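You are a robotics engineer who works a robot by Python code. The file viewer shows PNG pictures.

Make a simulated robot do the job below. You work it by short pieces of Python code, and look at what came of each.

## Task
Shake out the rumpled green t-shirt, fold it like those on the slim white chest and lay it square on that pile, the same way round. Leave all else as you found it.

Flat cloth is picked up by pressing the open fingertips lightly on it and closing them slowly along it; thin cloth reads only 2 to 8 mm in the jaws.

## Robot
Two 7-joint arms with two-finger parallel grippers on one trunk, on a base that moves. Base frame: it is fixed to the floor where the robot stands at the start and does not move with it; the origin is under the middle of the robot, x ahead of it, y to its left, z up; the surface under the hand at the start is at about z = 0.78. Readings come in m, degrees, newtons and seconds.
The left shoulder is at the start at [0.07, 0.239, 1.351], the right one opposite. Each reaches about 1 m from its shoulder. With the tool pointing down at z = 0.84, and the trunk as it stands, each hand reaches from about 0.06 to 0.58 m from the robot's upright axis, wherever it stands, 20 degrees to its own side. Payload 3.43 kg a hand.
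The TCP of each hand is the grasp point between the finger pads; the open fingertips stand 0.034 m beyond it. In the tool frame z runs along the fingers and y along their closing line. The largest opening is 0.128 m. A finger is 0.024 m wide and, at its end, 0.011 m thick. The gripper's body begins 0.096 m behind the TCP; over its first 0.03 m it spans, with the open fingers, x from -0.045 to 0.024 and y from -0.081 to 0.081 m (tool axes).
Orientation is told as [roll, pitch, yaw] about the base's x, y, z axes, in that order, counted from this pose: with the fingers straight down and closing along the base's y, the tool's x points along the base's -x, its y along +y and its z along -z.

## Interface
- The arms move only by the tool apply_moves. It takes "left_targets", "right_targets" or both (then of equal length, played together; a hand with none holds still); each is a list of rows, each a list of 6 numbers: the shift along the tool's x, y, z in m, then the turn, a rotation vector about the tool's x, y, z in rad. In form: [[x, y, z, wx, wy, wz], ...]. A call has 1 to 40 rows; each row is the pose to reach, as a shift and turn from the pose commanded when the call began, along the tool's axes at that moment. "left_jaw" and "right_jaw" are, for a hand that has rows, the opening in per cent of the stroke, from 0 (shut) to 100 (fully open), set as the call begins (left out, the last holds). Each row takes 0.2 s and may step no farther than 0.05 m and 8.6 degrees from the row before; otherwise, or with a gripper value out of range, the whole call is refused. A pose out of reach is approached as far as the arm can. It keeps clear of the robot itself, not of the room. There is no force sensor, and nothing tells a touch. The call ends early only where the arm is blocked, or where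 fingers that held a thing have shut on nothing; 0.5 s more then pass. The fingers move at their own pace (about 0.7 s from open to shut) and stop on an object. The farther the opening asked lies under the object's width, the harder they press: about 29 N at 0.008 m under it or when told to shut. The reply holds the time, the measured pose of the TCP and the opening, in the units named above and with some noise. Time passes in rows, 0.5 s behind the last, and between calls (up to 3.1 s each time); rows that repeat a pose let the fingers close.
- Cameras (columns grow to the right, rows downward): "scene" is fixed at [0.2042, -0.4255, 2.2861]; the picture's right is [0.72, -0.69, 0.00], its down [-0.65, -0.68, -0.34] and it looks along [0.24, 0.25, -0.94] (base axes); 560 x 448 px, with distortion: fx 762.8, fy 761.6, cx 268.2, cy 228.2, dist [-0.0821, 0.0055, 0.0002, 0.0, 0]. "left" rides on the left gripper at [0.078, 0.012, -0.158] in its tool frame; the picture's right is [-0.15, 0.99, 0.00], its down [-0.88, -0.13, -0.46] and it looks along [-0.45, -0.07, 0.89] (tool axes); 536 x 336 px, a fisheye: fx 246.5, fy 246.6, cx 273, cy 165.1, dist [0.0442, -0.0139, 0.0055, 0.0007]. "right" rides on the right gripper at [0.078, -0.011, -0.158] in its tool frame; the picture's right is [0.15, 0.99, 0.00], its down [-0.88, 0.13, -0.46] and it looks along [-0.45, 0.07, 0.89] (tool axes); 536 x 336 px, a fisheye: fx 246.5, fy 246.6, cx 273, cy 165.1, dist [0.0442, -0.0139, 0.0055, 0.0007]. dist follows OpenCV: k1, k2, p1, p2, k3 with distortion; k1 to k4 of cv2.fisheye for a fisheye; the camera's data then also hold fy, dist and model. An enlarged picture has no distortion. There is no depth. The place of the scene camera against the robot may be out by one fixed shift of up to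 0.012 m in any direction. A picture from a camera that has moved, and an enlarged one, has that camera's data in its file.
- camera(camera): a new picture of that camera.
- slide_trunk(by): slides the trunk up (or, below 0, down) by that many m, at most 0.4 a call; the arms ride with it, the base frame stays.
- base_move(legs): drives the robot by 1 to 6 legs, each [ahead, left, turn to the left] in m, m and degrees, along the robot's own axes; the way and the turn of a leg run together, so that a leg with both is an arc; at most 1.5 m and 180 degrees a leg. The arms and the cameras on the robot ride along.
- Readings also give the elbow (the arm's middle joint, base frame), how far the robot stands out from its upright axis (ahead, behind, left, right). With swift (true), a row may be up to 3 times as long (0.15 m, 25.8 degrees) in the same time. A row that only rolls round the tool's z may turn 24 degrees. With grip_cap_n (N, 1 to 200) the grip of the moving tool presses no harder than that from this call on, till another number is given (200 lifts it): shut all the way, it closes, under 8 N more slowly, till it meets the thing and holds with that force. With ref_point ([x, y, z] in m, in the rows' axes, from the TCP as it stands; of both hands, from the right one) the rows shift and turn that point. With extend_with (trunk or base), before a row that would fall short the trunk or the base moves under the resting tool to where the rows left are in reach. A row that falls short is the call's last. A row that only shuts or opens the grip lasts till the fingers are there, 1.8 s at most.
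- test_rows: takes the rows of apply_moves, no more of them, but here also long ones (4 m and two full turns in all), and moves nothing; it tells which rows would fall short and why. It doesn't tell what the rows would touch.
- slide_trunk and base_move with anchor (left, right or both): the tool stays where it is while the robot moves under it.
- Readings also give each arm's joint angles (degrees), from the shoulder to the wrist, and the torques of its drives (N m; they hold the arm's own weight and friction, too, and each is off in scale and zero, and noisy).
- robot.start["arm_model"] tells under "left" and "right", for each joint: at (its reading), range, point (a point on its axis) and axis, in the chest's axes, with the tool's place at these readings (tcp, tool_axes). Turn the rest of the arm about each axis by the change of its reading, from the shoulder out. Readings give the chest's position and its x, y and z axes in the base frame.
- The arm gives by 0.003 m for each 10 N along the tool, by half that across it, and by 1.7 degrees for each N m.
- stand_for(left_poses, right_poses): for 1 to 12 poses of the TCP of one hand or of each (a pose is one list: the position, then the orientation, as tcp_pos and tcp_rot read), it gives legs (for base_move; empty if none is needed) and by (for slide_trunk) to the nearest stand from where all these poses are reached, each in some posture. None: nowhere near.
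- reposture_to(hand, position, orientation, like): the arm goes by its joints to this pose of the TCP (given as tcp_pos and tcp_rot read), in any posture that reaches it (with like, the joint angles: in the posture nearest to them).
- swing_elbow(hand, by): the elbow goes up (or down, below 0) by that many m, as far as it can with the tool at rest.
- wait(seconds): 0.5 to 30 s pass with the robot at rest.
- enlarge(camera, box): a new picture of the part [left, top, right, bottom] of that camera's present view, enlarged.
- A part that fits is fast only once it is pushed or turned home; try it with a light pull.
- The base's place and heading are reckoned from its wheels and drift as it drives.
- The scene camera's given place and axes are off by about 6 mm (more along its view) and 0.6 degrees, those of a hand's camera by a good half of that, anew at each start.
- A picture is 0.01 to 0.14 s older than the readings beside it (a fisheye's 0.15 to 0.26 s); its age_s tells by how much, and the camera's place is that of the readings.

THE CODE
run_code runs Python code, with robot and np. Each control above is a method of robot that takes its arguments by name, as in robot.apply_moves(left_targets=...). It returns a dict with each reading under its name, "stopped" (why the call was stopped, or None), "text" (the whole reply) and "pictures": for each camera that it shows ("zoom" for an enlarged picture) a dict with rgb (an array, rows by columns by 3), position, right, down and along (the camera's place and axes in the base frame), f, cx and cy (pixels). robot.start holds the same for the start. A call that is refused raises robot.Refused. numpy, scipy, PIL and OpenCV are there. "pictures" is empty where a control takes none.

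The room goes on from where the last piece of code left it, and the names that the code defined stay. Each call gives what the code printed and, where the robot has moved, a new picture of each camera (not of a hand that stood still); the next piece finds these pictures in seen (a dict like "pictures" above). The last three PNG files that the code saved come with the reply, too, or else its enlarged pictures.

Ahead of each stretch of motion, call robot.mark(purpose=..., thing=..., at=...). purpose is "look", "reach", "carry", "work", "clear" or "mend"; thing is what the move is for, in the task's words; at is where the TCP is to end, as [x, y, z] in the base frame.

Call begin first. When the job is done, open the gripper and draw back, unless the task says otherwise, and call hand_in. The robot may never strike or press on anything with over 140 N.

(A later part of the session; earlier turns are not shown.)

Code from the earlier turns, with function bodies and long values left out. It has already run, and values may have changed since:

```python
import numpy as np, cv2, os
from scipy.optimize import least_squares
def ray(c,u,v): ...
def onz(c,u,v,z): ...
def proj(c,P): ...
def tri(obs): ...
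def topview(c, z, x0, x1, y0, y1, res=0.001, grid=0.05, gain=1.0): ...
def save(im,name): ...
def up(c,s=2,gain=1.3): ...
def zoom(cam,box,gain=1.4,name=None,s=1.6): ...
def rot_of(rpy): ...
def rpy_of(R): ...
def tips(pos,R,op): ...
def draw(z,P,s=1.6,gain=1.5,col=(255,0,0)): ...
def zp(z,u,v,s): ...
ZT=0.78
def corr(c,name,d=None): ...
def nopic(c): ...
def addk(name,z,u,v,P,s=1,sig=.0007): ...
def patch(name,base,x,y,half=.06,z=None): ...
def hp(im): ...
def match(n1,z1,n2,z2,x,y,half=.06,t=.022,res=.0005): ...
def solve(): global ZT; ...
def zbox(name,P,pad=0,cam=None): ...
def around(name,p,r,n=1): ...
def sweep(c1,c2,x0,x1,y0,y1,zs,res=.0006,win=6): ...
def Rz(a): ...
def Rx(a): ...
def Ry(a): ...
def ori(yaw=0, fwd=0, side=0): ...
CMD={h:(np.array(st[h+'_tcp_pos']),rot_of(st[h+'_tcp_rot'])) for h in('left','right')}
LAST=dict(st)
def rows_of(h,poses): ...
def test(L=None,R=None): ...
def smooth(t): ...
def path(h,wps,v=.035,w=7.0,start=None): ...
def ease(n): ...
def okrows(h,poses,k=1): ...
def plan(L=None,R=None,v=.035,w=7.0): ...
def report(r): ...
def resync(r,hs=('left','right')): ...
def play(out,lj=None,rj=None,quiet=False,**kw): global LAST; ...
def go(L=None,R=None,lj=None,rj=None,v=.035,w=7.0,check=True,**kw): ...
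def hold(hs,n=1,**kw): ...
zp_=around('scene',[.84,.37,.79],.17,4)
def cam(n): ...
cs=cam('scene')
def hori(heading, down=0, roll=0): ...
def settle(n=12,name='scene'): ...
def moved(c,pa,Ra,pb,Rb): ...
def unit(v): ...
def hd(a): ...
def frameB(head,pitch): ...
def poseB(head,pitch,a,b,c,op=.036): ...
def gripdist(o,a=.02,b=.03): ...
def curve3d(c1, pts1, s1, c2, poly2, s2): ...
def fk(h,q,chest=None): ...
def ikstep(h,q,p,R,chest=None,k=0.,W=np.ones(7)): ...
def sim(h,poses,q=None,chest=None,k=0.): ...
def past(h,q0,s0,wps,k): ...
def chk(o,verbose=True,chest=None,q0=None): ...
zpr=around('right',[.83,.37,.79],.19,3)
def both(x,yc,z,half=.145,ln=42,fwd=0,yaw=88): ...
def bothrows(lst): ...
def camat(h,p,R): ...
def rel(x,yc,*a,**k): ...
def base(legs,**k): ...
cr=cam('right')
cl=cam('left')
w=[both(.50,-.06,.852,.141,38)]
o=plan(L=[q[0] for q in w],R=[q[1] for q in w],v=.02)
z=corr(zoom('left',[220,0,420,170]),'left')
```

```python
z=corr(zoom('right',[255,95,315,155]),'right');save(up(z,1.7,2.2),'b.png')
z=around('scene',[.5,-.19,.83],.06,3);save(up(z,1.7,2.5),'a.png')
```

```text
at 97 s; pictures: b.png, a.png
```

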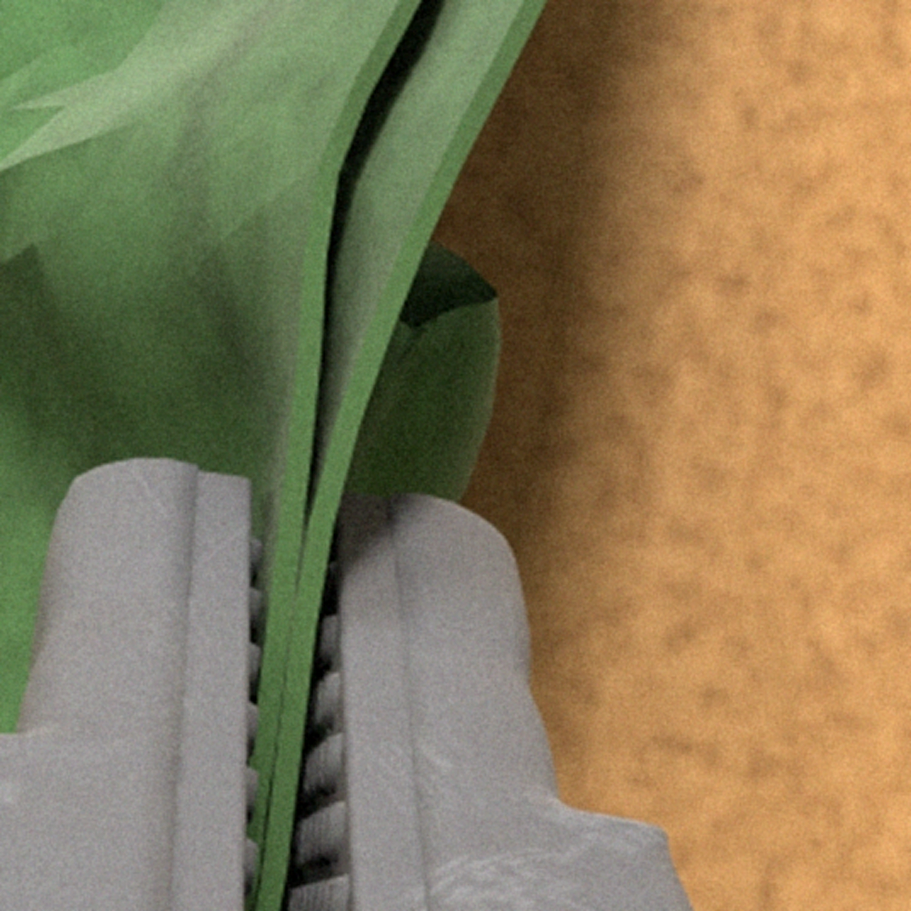

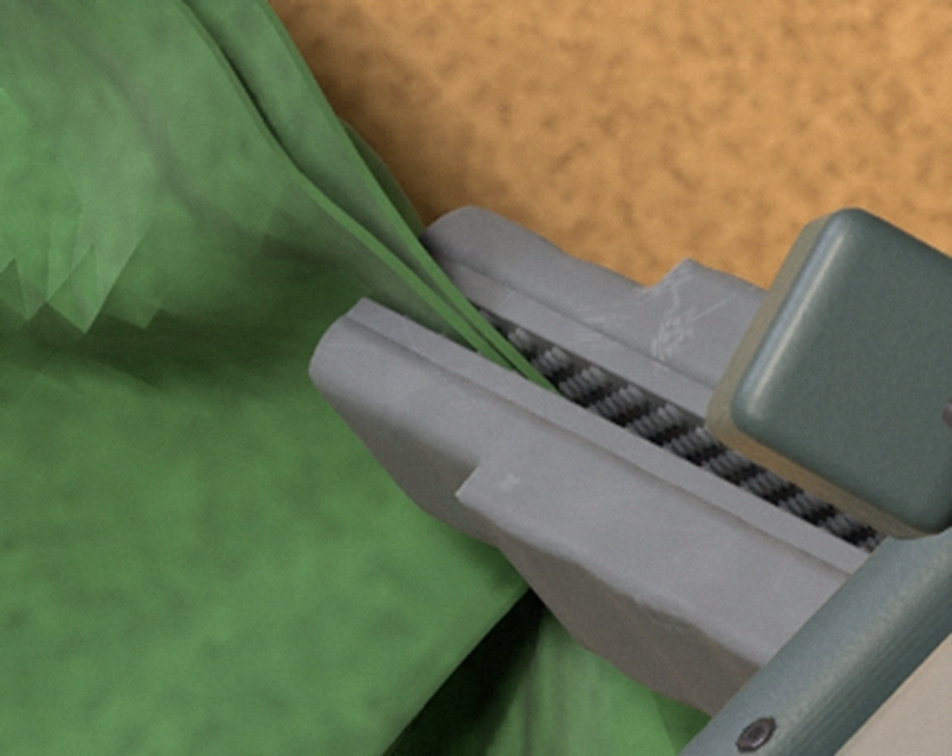

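```python
robot.mark(purpose='mend',thing='green t-shirt: free the sleeve caught in the right fingertips',at=[.5,-.216,.852])
p,R=CMD['right']
r=play({'right':[(p,R),(p+[0,-.005,0],R),(p+[0,-.010,0],R),(p+[0,-.015,0],R)]},rj=0,grip_cap_n=2.5)
z=corr(zoom('right',[240,60,350,170]),'right');save(up(z,1.7,2.2),'b.png')
z=around('scene',[.47,-.1,.8],.22,1);save(up(z,1.7,2.2),'a.png')
```

```text
left [0.5002, 0.0798, 0.8521] [-1.5, 38.0, 87.6] open 0.0026 err [ 0.2 -1.2  0.1] 0.1 elbow [0.237, 0.412, 1.156] q [62.1, 16.3, -85.8, 55.7, 106.0, -50.8, 111.0] tq [33.38, 2.16, 7.12, 4.06, 0.69, 0.48, -0.4]
right [0.5007, -0.2173, 0.8516] [1.5, 38.0, -87.4] open 0.0037 err [ 0.7 -1.3 -0.4] 0.1 elbow [0.177, -0.382, 1.152] q [54.9, 35.6, -65.2, 47.0, -72.8, 71.1, -95.9] tq [24.17, 6.93, 8.02, 2.91, 0.52, 0.0, -0.11]
t 98.7 stopped None out [0.77, 0.3, 0.4, 0.55] chest [-0.1967, 0.079, 1.3507] base [-0.2009, 0.0815, 0.3]
at 100 s; pictures: scene, right, b.png, a.png
```

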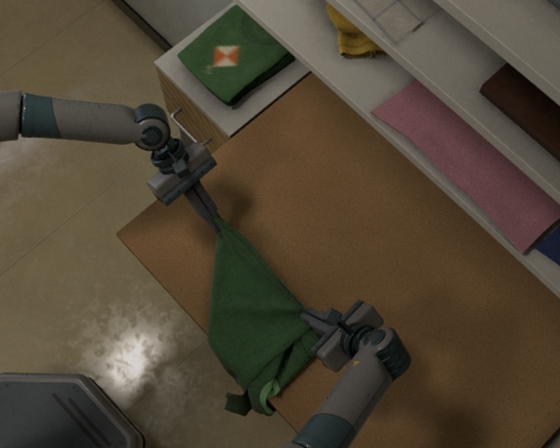

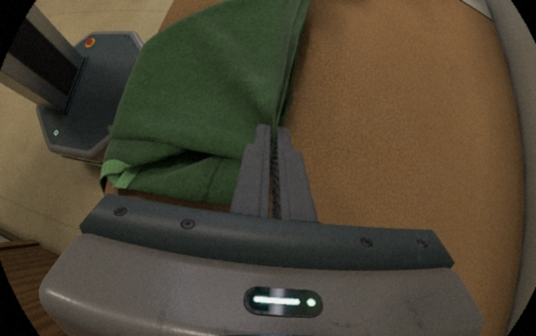

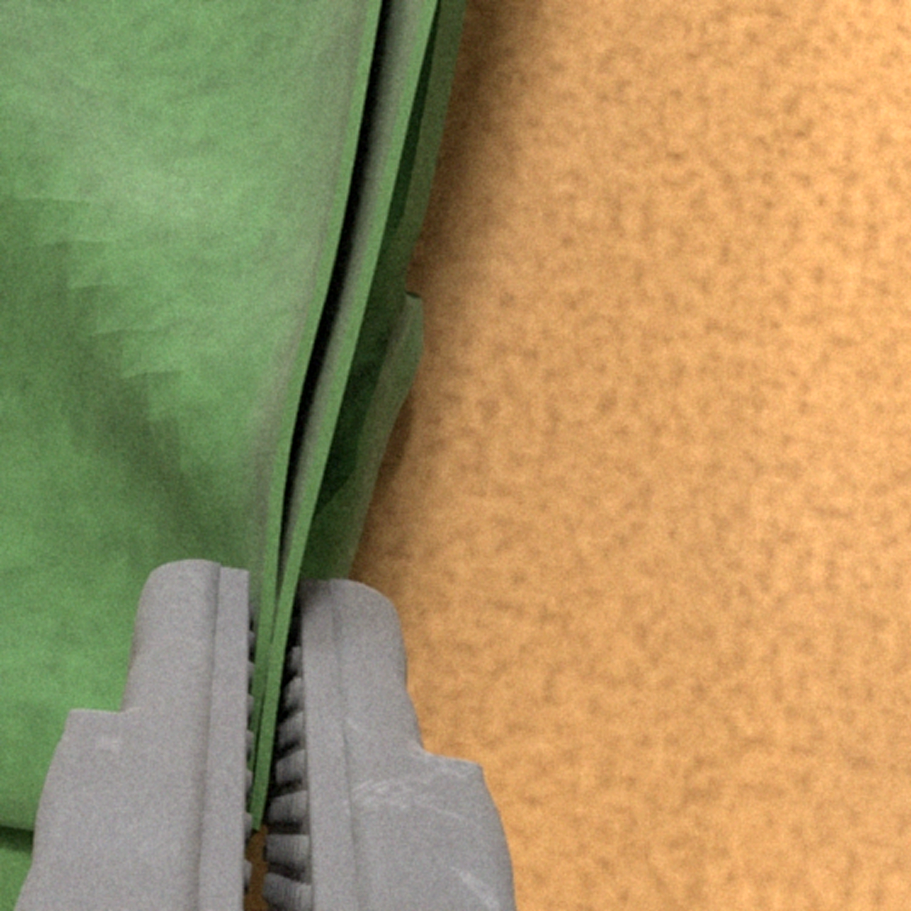

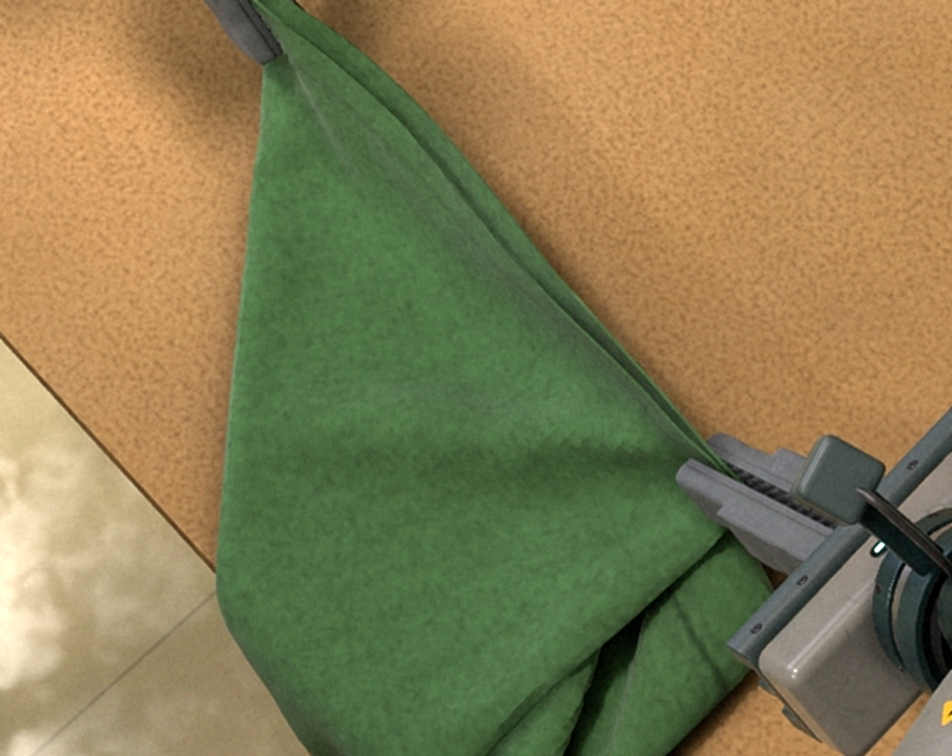

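```python
r=hold(['right'],1,rj=0,grip_cap_n=200,quiet=True);print(r['right_opening'])
w=[both(.44,-.03,1.02,.146,40),both(.33,.04,1.28,.146,42)]
o=plan(L=[q[0] for q in w],R=[q[1] for q in w],v=.03);q0=chk(o);print(gripdist(o,0,0).round(3))
robot.mark(purpose='mend',thing='green t-shirt: lift it to hang open again',at=[.33,-.106,1.28])
r=play(o)
settle(10)
z=around('scene',[.33,.04,1.1],.32);save(up(z,1.7,2),'b.png');zsA=z
```

```text
0.0026
left n 16 elbow y 0.424 0.629 xmax 0.24 zmin 1.16 end [0.17 0.63 1.38] wrist [0.33 0.34 1.46] q [ 93.  50. -78. 115. 116. -64. 152.] margin [77. 41. 59. 29. 48. 51. 20.] err 0.0
right n 16 elbow y -0.5 -0.389 xmax 0.17 zmin 1.16 end [ 0.13 -0.5   1.32] wrist [ 0.33 -0.26  1.46] q [ 79.  56. -58. 113. -64.  78. -34.] margin [91. 59. 81. 31. 91. 37. 79.] err 0.0
[0.296 0.295 0.294 0.294 0.293 0.292 0.292 0.291 0.291 0.291 0.291 0.291
 0.291 0.291 0.292 0.292]
left [0.3297, 0.1846, 1.2805] [-1.8, 41.6, 87.4] open 0.0026 err [-0.3 -1.4  0.5] 0.4 elbow [0.163, 0.629, 1.38] q [94.4, 49.7, -77.9, 115.1, 116.3, -64.5, 152.3] tq [25.84, 0.42, 9.31, 0.04, 0.53, 0.99, -0.37]
right [0.3296, -0.1062, 1.2803] [1.9, 41.8, -87.2] open 0.0026 err [-0.4 -0.2  0.3] 0.2 elbow [0.127, -0.5, 1.318] q [79.0, 56.8, -56.9, 113.7, -64.0, 78.3, -33.2] tq [19.02, 3.08, 11.07, 0.06, 0.44, -0.58, -0.2]
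t 106.3 stopped None out [0.6, 0.3, 0.62, 0.67] chest [-0.1978, 0.0799, 1.3498] base [-0.2009, 0.0815, 0.3]
1196 234 953 994 684 209 593 709 436
at 109 s; pictures: scene, right, left, b.png
```

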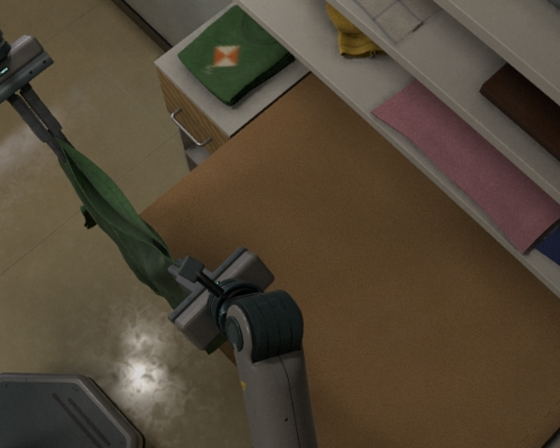

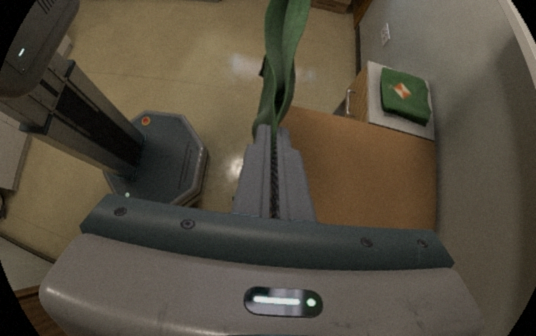

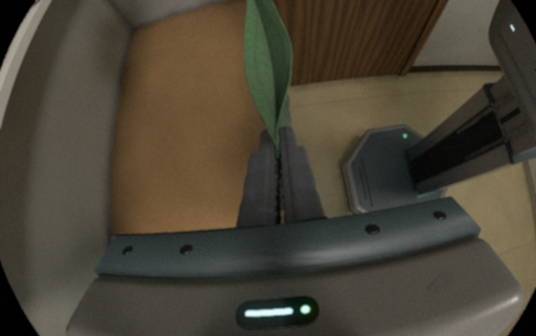

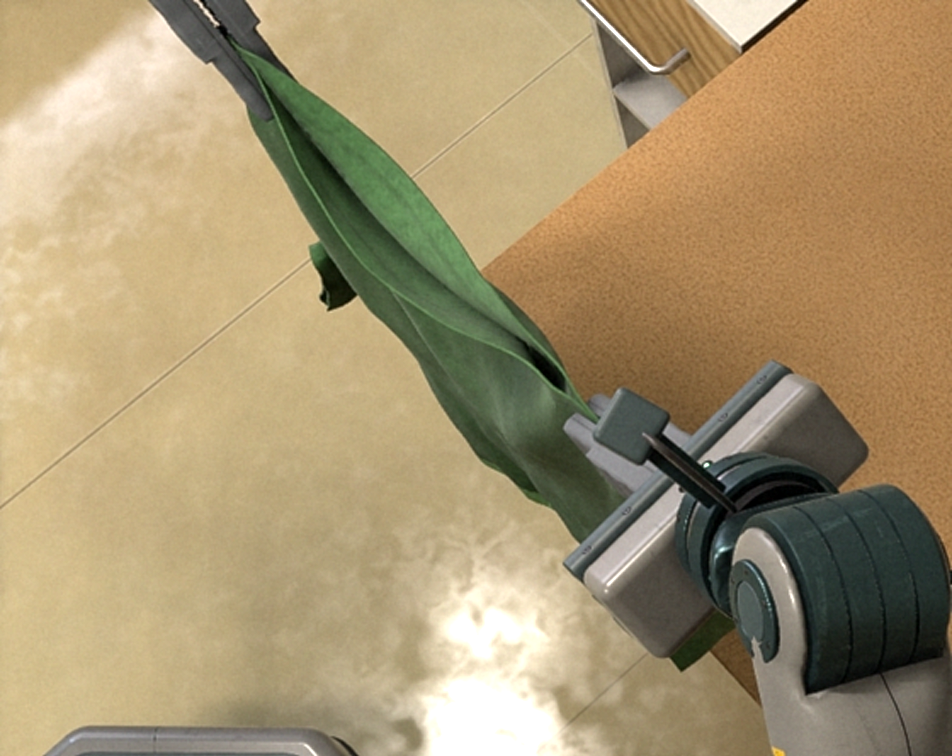

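```python
robot.mark(purpose='work',thing='green t-shirt: draw it flat onto the table',at=[.80,-.21,.82])
w=[both(.27,.01,1.24,.148,42),both(.265,-.06,.95,.149,39),both(.30,-.06,.862,.149,38),both(.49,-.06,.85,.149,38)]
o=plan(L=[q[0] for q in w],R=[q[1] for q in w],v=.025);q0=chk(o);print(gripdist(o,0,0).round(3))
r=play(o)
z=around('scene',[.4,-.06,.75],.33);save(up(z,1.7,2),'b.png');zsA=z
```

```text
left n 27 elbow y 0.423 0.634 xmax 0.24 zmin 1.16 end [0.24 0.42 1.16] wrist [0.49 0.23 1.04] q [ 63.  18. -90.  58. 109. -48. 111.] margin [76. 41. 46. 16. 49. 52.  3.] err 0.0
right n 27 elbow y -0.558 -0.384 xmax 0.17 zmin 1.15 end [ 0.17 -0.38  1.15] wrist [ 0.49 -0.35  1.04] q [ 55.  36. -68.  49. -71.  69. -95.] margin [92. 59. 77. 21. 87. 37. 77.] err 0.0
[0.293 0.294 0.295 0.296 0.296 0.297 0.297 0.297 0.297 0.298 0.298 0.298
 0.298 0.298 0.298 0.298 0.298 0.298 0.298 0.298 0.298 0.298 0.298 0.298
 0.298 0.298 0.298]
left [0.4892, 0.0875, 0.8513] [-1.7, 37.8, 87.6] open 0.003 err [-0.8 -1.5  1.3] 0.3 elbow [0.236, 0.428, 1.163] q [63.2, 18.6, -89.5, 59.7, 107.5, -48.0, 112.7] tq [32.83, 1.08, 7.66, 2.86, 0.71, 0.68, -0.49]
right [0.4888, -0.21, 0.8505] [1.6, 37.8, -87.5] open 0.0026 err [-1.2 -1.   0.5] 0.2 elbow [0.168, -0.395, 1.153] q [54.5, 37.8, -68.1, 52.3, -71.3, 68.1, -93.1] tq [23.66, 6.2, 8.78, 2.82, 0.61, 0.03, -0.16]
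t 115.0 stopped None out [0.76, 0.3, 0.42, 0.56] chest [-0.1974, 0.079, 1.3506] base [-0.2009, 0.0815, 0.3]
at 115 s; pictures: scene, right, left, b.png
```

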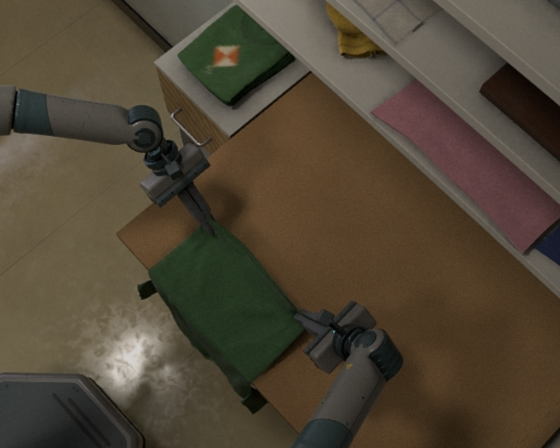

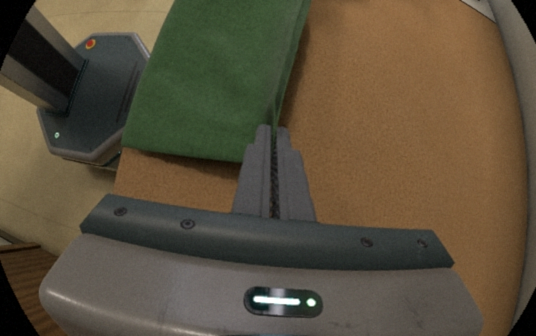

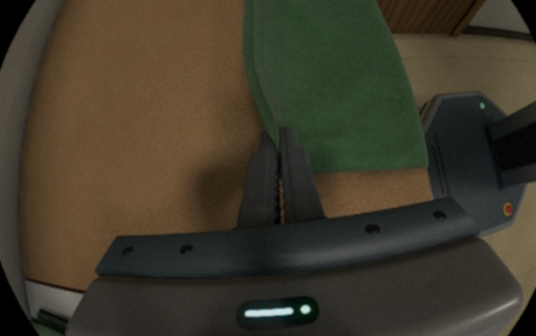

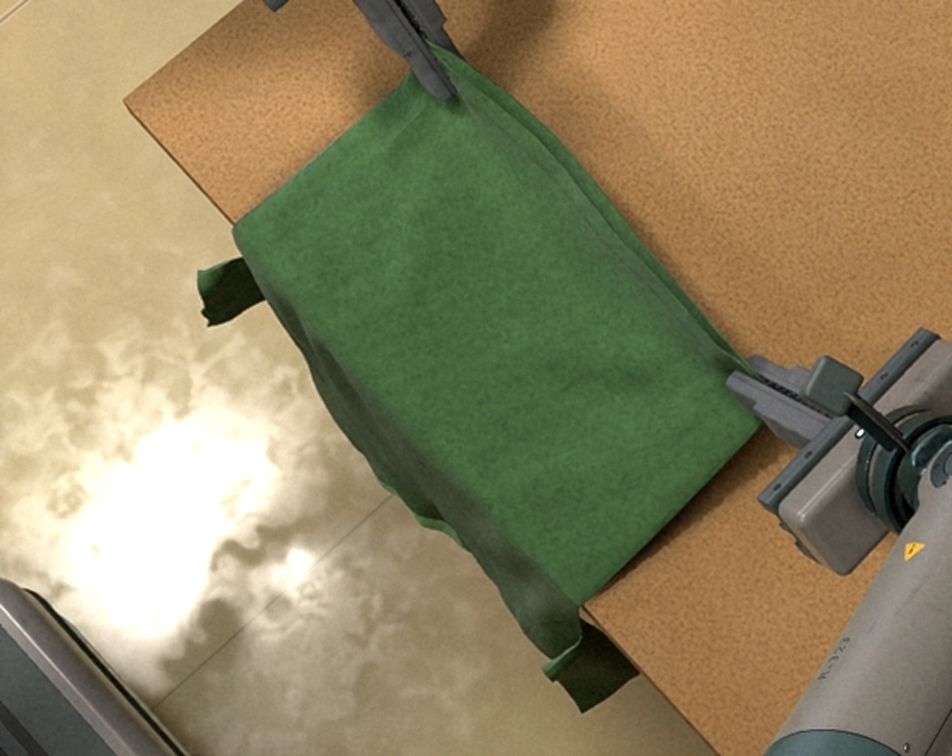

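```python
r=base([[.27,0,0]])
def tv(name='a.png',x0=.28,x1=.92,y0=-.42,y1=.28,z=None,res=.0007,gain=2,n=2):
    z=ZT+.006 if z is None else z
    c=robot.camera(camera='scene')['pictures']['scene']
    P=[[x,y,z] for x in(x0,x1) for y in(y0,y1)]
    zs=[zbox('scene',P,0,c) for _ in range(n)];q=zs[0];q['rgb']=np.mean([k['rgb'] for k in zs],0).astype(np.uint8)
    im=topview(q,z,x0,x1,y0,y1,res,.05,gain)
    if name:save(im,name)
    return q
q=tv()
```

```text
left [0.7586, 0.0922, 0.8498] [-1.5, 37.8, 87.9] open 0.0026 err [0. 0. 0.] 0.0 elbow [0.503, 0.432, 1.1631] q [63.1, 18.5, -89.5, 59.5, 107.6, -48.1, 112.5] tq [33.07, 2.71, 6.73, 3.92, 0.59, 0.59, -0.43]
right [0.7593, -0.2048, 0.8495] [1.4, 37.9, -87.4] open 0.0026 err [0. 0. 0.] 0.0 elbow [0.438, -0.39, 1.153] q [54.5, 37.6, -68.1, 52.0, -71.3, 68.2, -93.3] tq [24.61, 6.81, 8.27, 3.13, 0.44, -0.09, -0.15]
t 119.1 stopped None out [0.76, 0.3, 0.42, 0.56] chest [0.0724, 0.0818, 1.3505] base [0.0639, 0.0816, 0.6]
at 120 s; pictures: scene, right, left, a.png
```

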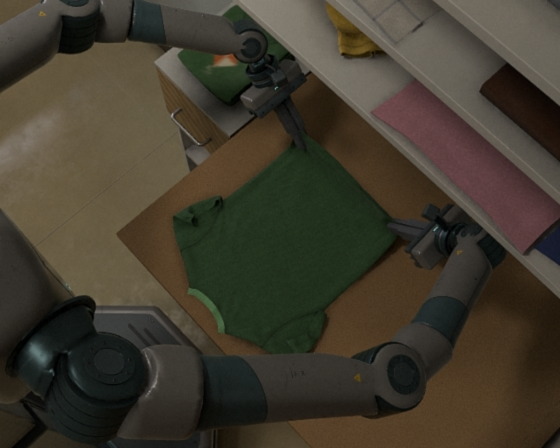

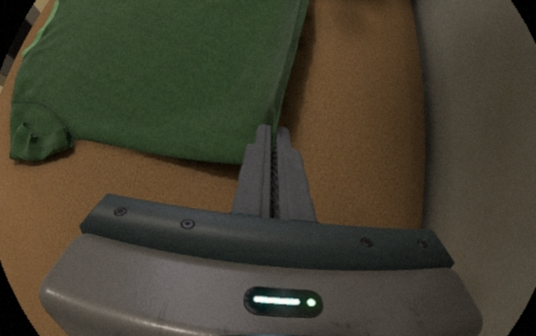

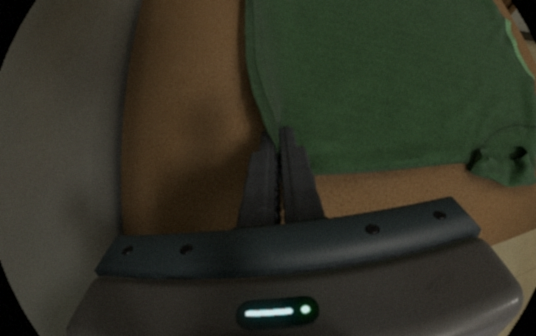

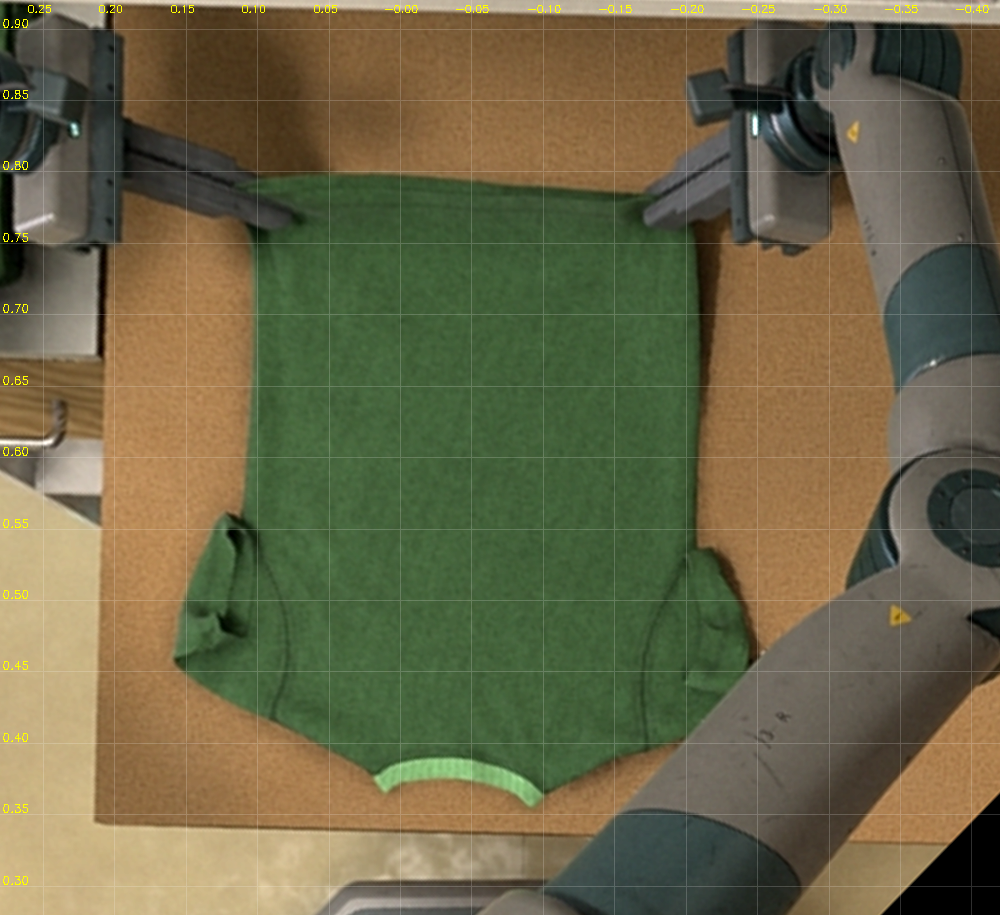

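```python
for nm,a,b in[('kite tail end',(325,590),(327,451)),('kite top',(565,410),(519,487)),('kite L',(345,410),(415,391)),('kite R',(540,578),(425,543)),('centre',(437,497),(418,467))]:
    print(nm,tri([zp(zp_,*a,1.8),zp(zpr,*b,1.8)]))
print('chest FL',tri([(corr(seen['scene'],'scene') if False else cs,155,62),zp(zpr,112,213,1.8)]))
print('chest FR',tri([(cs,230,136),zp(zpr,65,775,1.8)]))
a=topview(zpr,.803,.64,1.0,.19,.55,.0005,.02,1.5);b=topview(zp_,.803,.64,1.0,.19,.55,.0005,.02,1.7)
save(np.hstack([a,b]),'a.png')
H,Q=sweep(zp_,zpr,.70,.95,.26,.49,np.arange(.77,.83,.001),res=.001,win=12)
for x in np.arange(.92,.71,-.02):
    print('%.2f'%x,' '.join(('%4d'%(H[int((.95-x)/.001),int((.49-y)/.001)]*1000) if Q[int((.95-x)/.001),int((.49-y)/.001)]>.35 else '   .') for y in np.arange(.47,.27,-.02)))
```

```text
kite tail end (array([0.755 , 0.3489, 0.8201]), array([0.001, 0.001]))
kite top (array([0.8298, 0.3419, 0.828 ]), array([0.0015, 0.0015]))
kite L (array([0.7956, 0.3884, 0.8143]), array([0.0009, 0.0009]))
kite R (array([0.7918, 0.3102, 0.8272]), array([0.0009, 0.0009]))
centre (array([0.7935, 0.3502, 0.8186]), array([0.0003, 0.0003]))
chest FL (array([0.6766, 0.4653, 0.7932]), array([0.0002, 0.0002]))
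chest FR (array([0.6662, 0.203 , 0.8018]), array([0.0003, 0.0003]))
0.92    .    .  823  829    .    .  829  829    .    .
0.90    .  820  825  829    .    .    .    .    .    .
0.88    .  824  827  829  823  810  815  817  818  800
0.86    .  827  828  828  826  819  819  820  821  821
0.84    .  828  829  829  827  822  823  823  823  823
0.82    .  828  828  829  823  822  823  823  824  824
0.80    .  825  826  827  824  822  822  822  823  825
0.78    .  819  824  825  824  823  822  822  823  825
0.76    .    .  824  825  826  823  822  822  824  824
0.74    .    .  770  825  825  823  823  823  829    .
0.72    .    .  770  779  822  822  822  829  829    .
at 120 s; pictures: a.png
```

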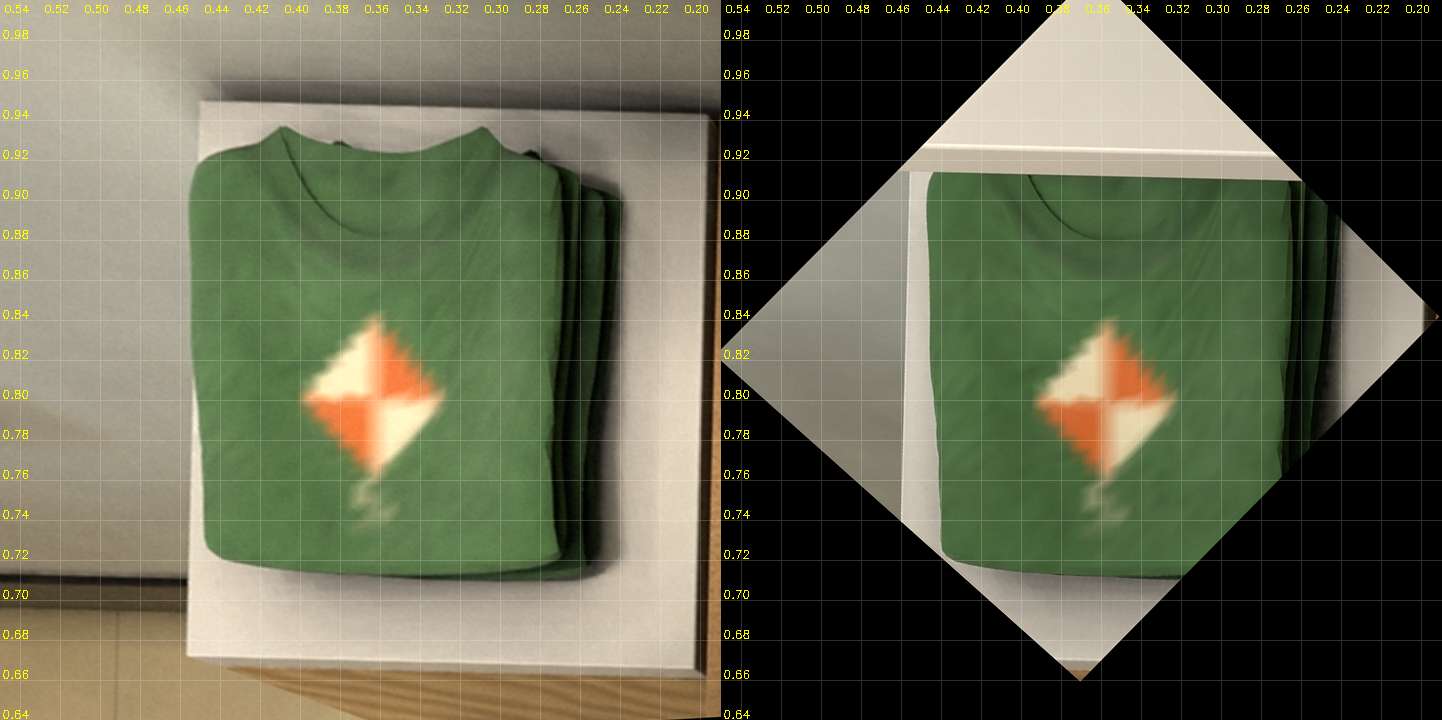

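```python
DRIFT=np.zeros(3) # maps the start frame (scene camera) into the robot's present reckoning: dx,dy,deg about (0.6,0)
def drifted(c,D=None):
    D=DRIFT if D is None else D
    return moved(c,np.array([.6,0,0]),np.eye(3),np.array([.6+D[0],D[1],0]),Rz(D[2]))
_corr0=corr
def corr(c,name,d=None):
    o=_corr0(c,name,d)
    return drifted(o) if name=='scene' else o
def redrift(spots,apply=True):
    global DRIFT
    B={n:robot.camera(camera=n)['pictures'][n] for n in('scene','left','right')};M=[]
    for x,y,h in spots:
        try:
            zs=patch('scene',B['scene'],x,y,.045);zh=patch(h,B[h],x,y,.045)
            mx,d,m=match('scene',zs,h,zh,x,y,.04,.018)
        except Exception as e: print(x,y,h,'fail',str(e)[:50]);continue
        print(x,y,h,round(mx,2),(d*1000).round(1))
        if mx>.6:M.append(m)
    def res(D):
        return np.r_[np.concatenate([(onz(drifted(_corr0(a[1],'scene'),D),a[2],a[3],ZT)-onz(_corr0(b[1],b[0]),b[2],b[3],ZT))[:2] for a,b in M])/.001,(D[2]-DRIFT[2])/.5]
    s=least_squares(res,DRIFT,loss='soft_l1');print('drift',s.x.round(4),'res',s.fun.round(1))
    if apply:DRIFT=s.x
    return M
M1=redrift([(.85,0,'left'),(.85,-.1,'left'),(.86,.07,'left'),(.65,.15,'left'),(.85,-.1,'right'),(.85,0,'right'),(.86,-.17,'right'),(.62,-.255,'right')])
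z=around('scene',[.5,.13,.79],.1,3);save(up(z,1.7,2.4),'a.png')
z=around('right',[.48,-.23,.79],.09,3);save(up(z,1.6,2),'b.png');zrS=z
z=around('left',[.5,.13,.79],.09,3);save(up(z,1.6,2.4),'c.png');zlS=z
```

```text
0.85 0 left 0.93 [0.  1.5 0. ]
0.85 -0.1 left 0.93 [0.  1.5 0. ]
0.86 0.07 left 0.89 [0.  1.5 0. ]
0.65 0.15 left 0.11 [12.5 19.5  0. ]
0.85 -0.1 right 0.95 [0. 5. 0.]
0.85 0 right 0.92 [0.  5.5 0. ]
0.86 -0.17 right 0.93 [0.  4.5 0. ]
0.62 -0.255 right 0.25 [0. 4. 0.]
drift [ 0.      0.0032 -0.0008] res [ 0.   1.7 -0.   1.7  0.   1.7 -0.  -1.8  0.  -2.3 -0.  -1.3 -0. ]
at 120 s; pictures: a.png, b.png, c.png
```

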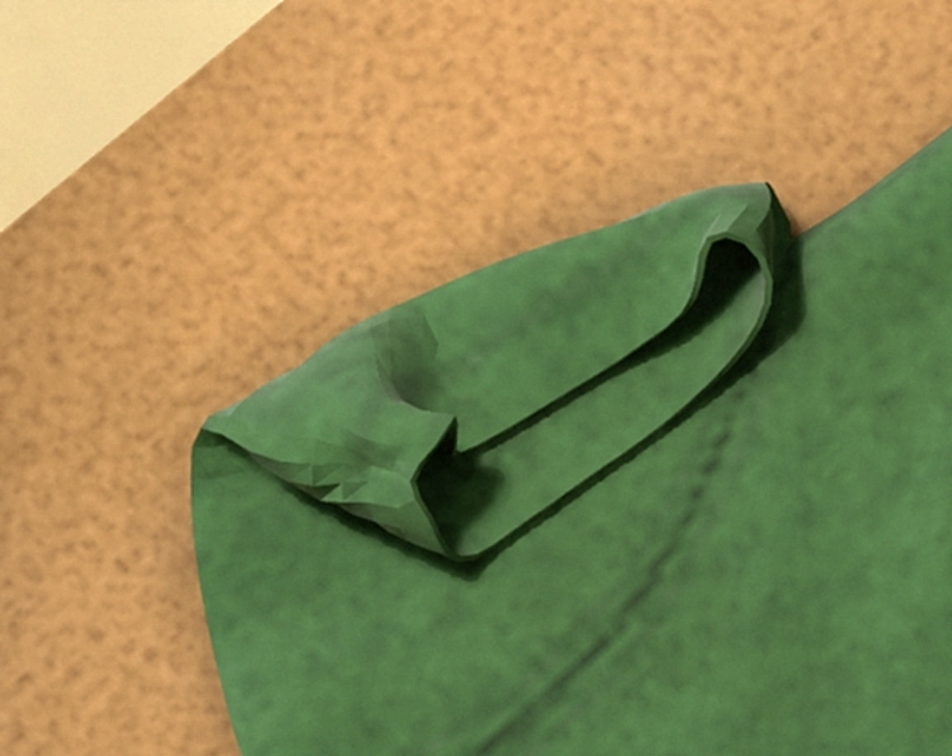

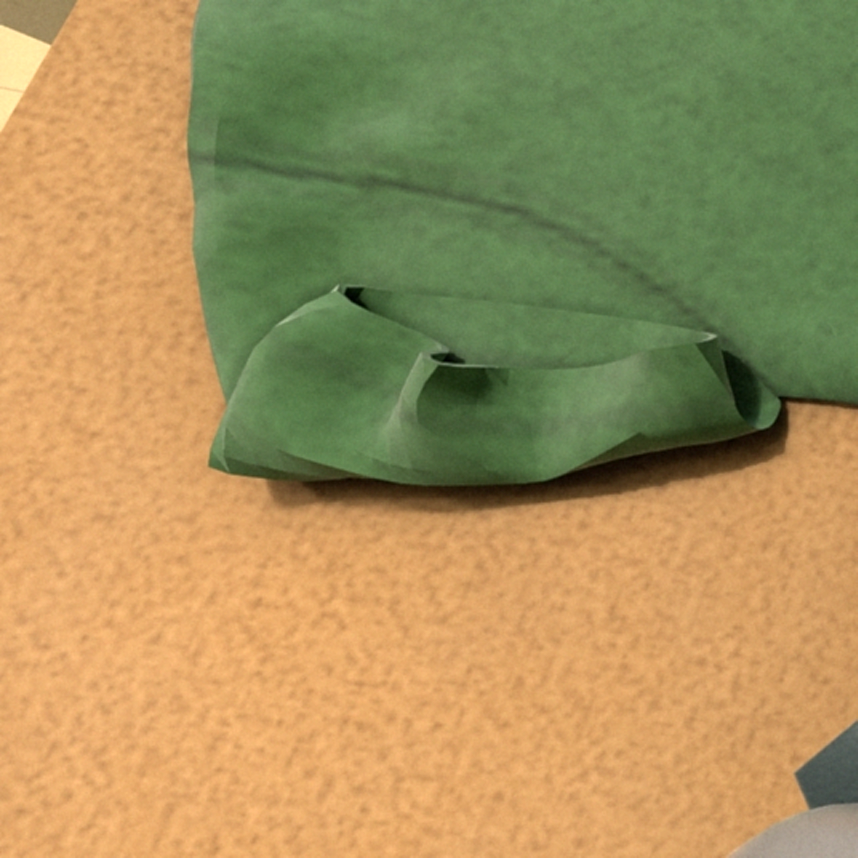

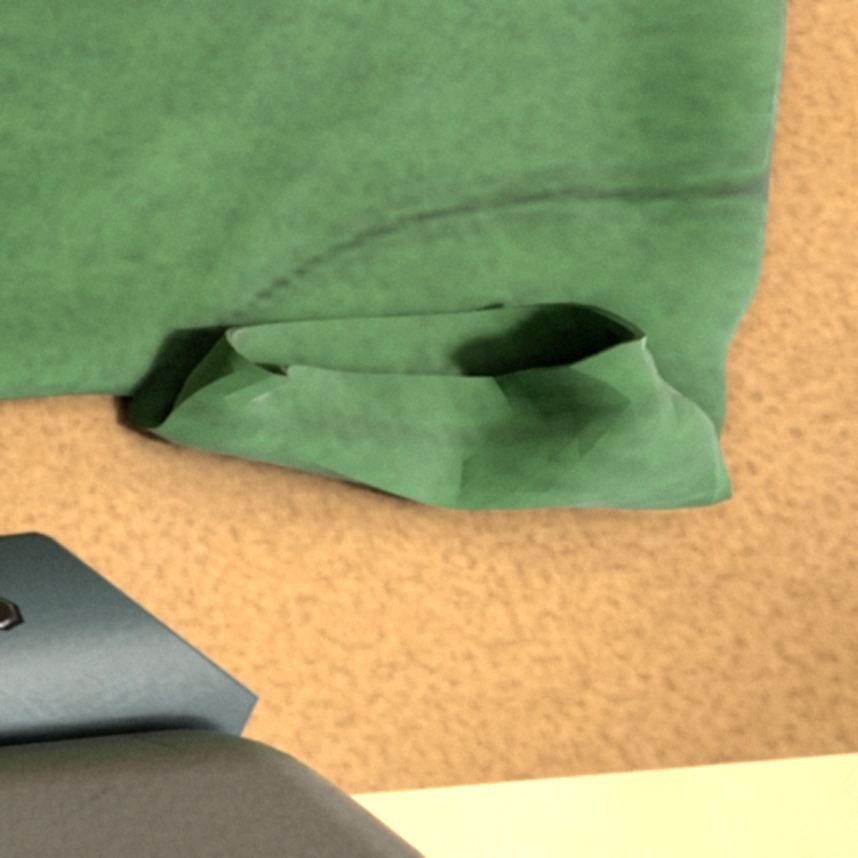

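```python
ZT=.778
yc=(CMD['left'][0][1]+CMD['right'][0][1])/2
w=[both(.788,yc,.822,.149,38)]
o=plan(L=[q[0] for q in w],R=[q[1] for q in w],v=.012);q0=chk(o);print(test(o['left'],o['right'])['text'])
robot.mark(purpose='work',thing='green t-shirt: lay the hem down',at=[.788,yc-.149,.822])
r=play(o)
robot.mark(purpose='clear',thing='hem of the green t-shirt',at=[.79,yc-.18,.89])
r=hold(['left','right'],1,lj=.03,rj=.03,quiet=True)
w=[both(.795,yc,.86,.175,36),both(.78,yc,.905,.18,30)]
o=plan(L=[q[0] for q in w],R=[q[1] for q in w],v=.02);q0=chk(o)
r=play(o)
q=tv()
```

```text
left n 4 elbow y 0.375 0.42 xmax 0.51 zmin 1.15 end [0.51 0.37 1.15] wrist [0.79 0.24 1.01] q [ 61.  11. -85.  41. 112. -53.  99.] margin [108.  34.  58.  39.  52.  62.  62.] err 0.0
right n 4 elbow y -0.372 -0.31 xmax 0.48 zmin 1.15 end [ 0.48 -0.31  1.15] wrist [ 0.79 -0.35  1.01] q [  58.   25.  -67.   25.  -70.   73. -108.] margin [112.  48.  79.  23.  93.  42.  64.] err 0.0
every row is in reach
left [0.7876, 0.0928, 0.8226] [-1.6, 37.8, 87.5] open 0.0026 err [-0.4  0.1  0.6] 0.2 elbow [0.506, 0.38, 1.146] q [61.0, 11.5, -85.3, 42.5, 111.1, -52.8, 100.4] tq [33.99, 0.54, 5.97, 4.08, 0.82, 0.57, -0.47]
right [0.7875, -0.2043, 0.8236] [1.5, 37.9, -87.4] open 0.0026 err [-0.5  1.   1.6] 0.1 elbow [0.473, -0.331, 1.147] q [56.7, 28.6, -67.3, 32.5, -70.3, 71.7, -103.8] tq [25.48, 4.45, 6.51, 2.3, 0.54, 0.28, -0.2]
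t 122.6 stopped None out [0.79, 0.3, 0.37, 0.51] chest [0.0716, 0.0818, 1.3506] base [0.0639, 0.0816, 0.6]
left n 5 elbow y 0.383 0.44 xmax 0.53 zmin 1.15 end [0.53 0.44 1.21] wrist [0.78 0.24 1.11] q [ 70.  20. -92.  62. 104. -55. 120.] margin [100.  35.  55.  40.  53.  60.  52.] err 0.0
right n 5 elbow y -0.397 -0.311 xmax 0.49 zmin 1.16 end [ 0.46 -0.4   1.19] wrist [ 0.78 -0.35  1.11] q [ 62.  38. -72.  53. -76.  72. -87.] margin [108.  48.  75.  22.  88.  40.  64.] err 0.0
left [0.7787, 0.1242, 0.9063] [-1.3, 30.2, 87.7] open 0.0296 err [-1.3  0.5  1.3] 0.3 elbow [0.521, 0.447, 1.215] q [71.2, 20.5, -93.2, 63.4, 104.2, -54.0, 120.7] tq [33.46, 0.93, 7.21, 2.95, 0.6, 0.69, -0.51]
right [0.7792, -0.2352, 0.9063] [1.3, 30.0, -87.6] open 0.0296 err [-0.8  1.1  1.3] 0.1 elbow [0.45, -0.407, 1.196] q [61.8, 40.5, -71.8, 56.6, -76.9, 71.6, -85.3] tq [25.69, 4.73, 9.21, 2.6, 0.5, 0.11, -0.15]
t 126.3 stopped None out [0.78, 0.3, 0.43, 0.57] chest [0.0718, 0.0818, 1.3498] base [0.0639, 0.0816, 0.6]
at 126 s; pictures: scene, right, left, a.png
```

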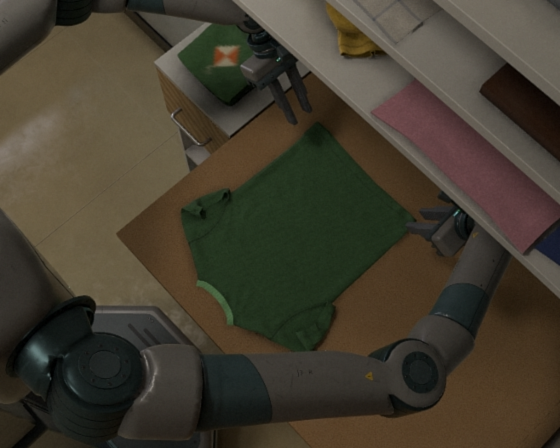

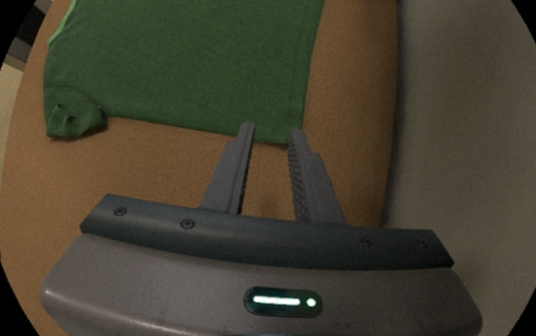

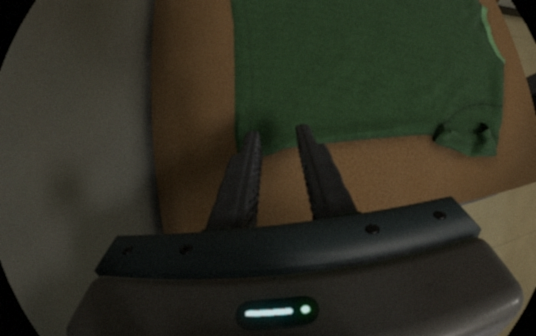

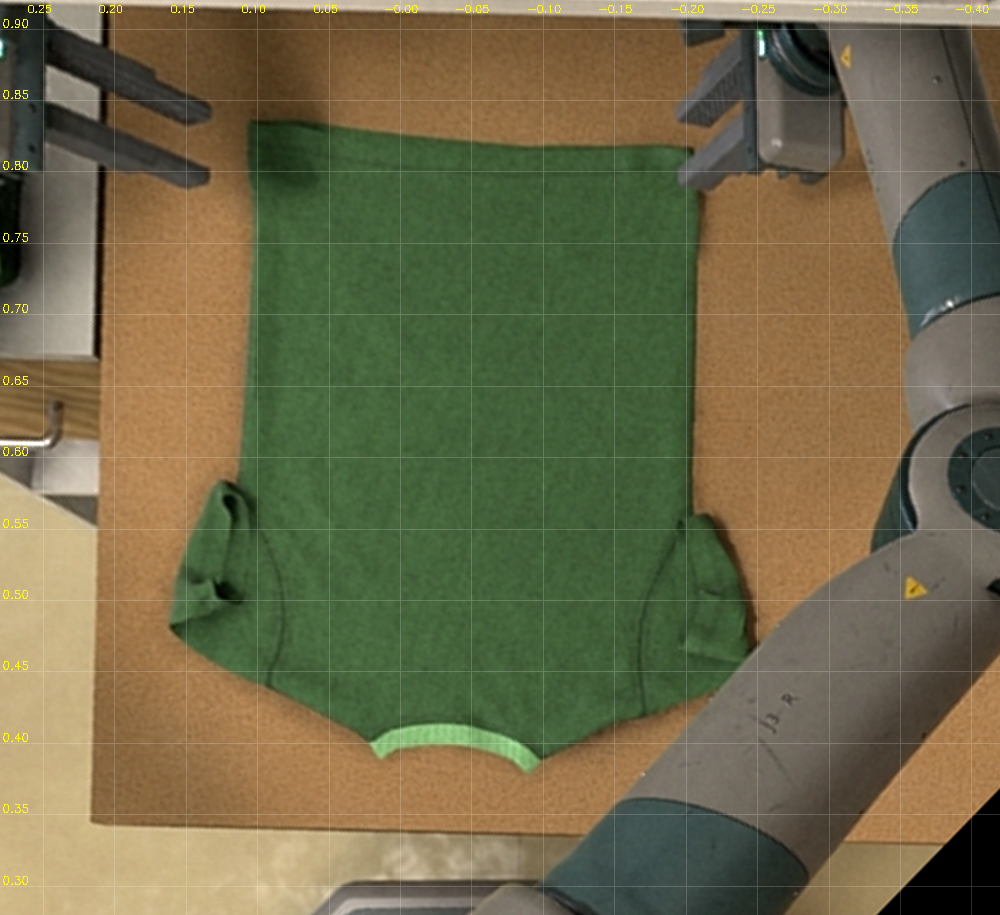

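```python
zsL=around('scene',[.525,.13,.79],.085,3);save(up(zsL,1.7,2.4),'a.png')
zlS=around('left',[.525,.13,.79],.08,4);zrS=around('right',[.505,-.22,.79],.08,4)
save(np.hstack([up(zlS,1.6,2.4),up(zrS,1.6,2)]),'b.png')
zsR=around('scene',[.505,-.22,.79],.085,3);save(up(zsR,1.7,2.4),'c.png')
```

```text
at 126 s; pictures: a.png, b.png, c.png
```

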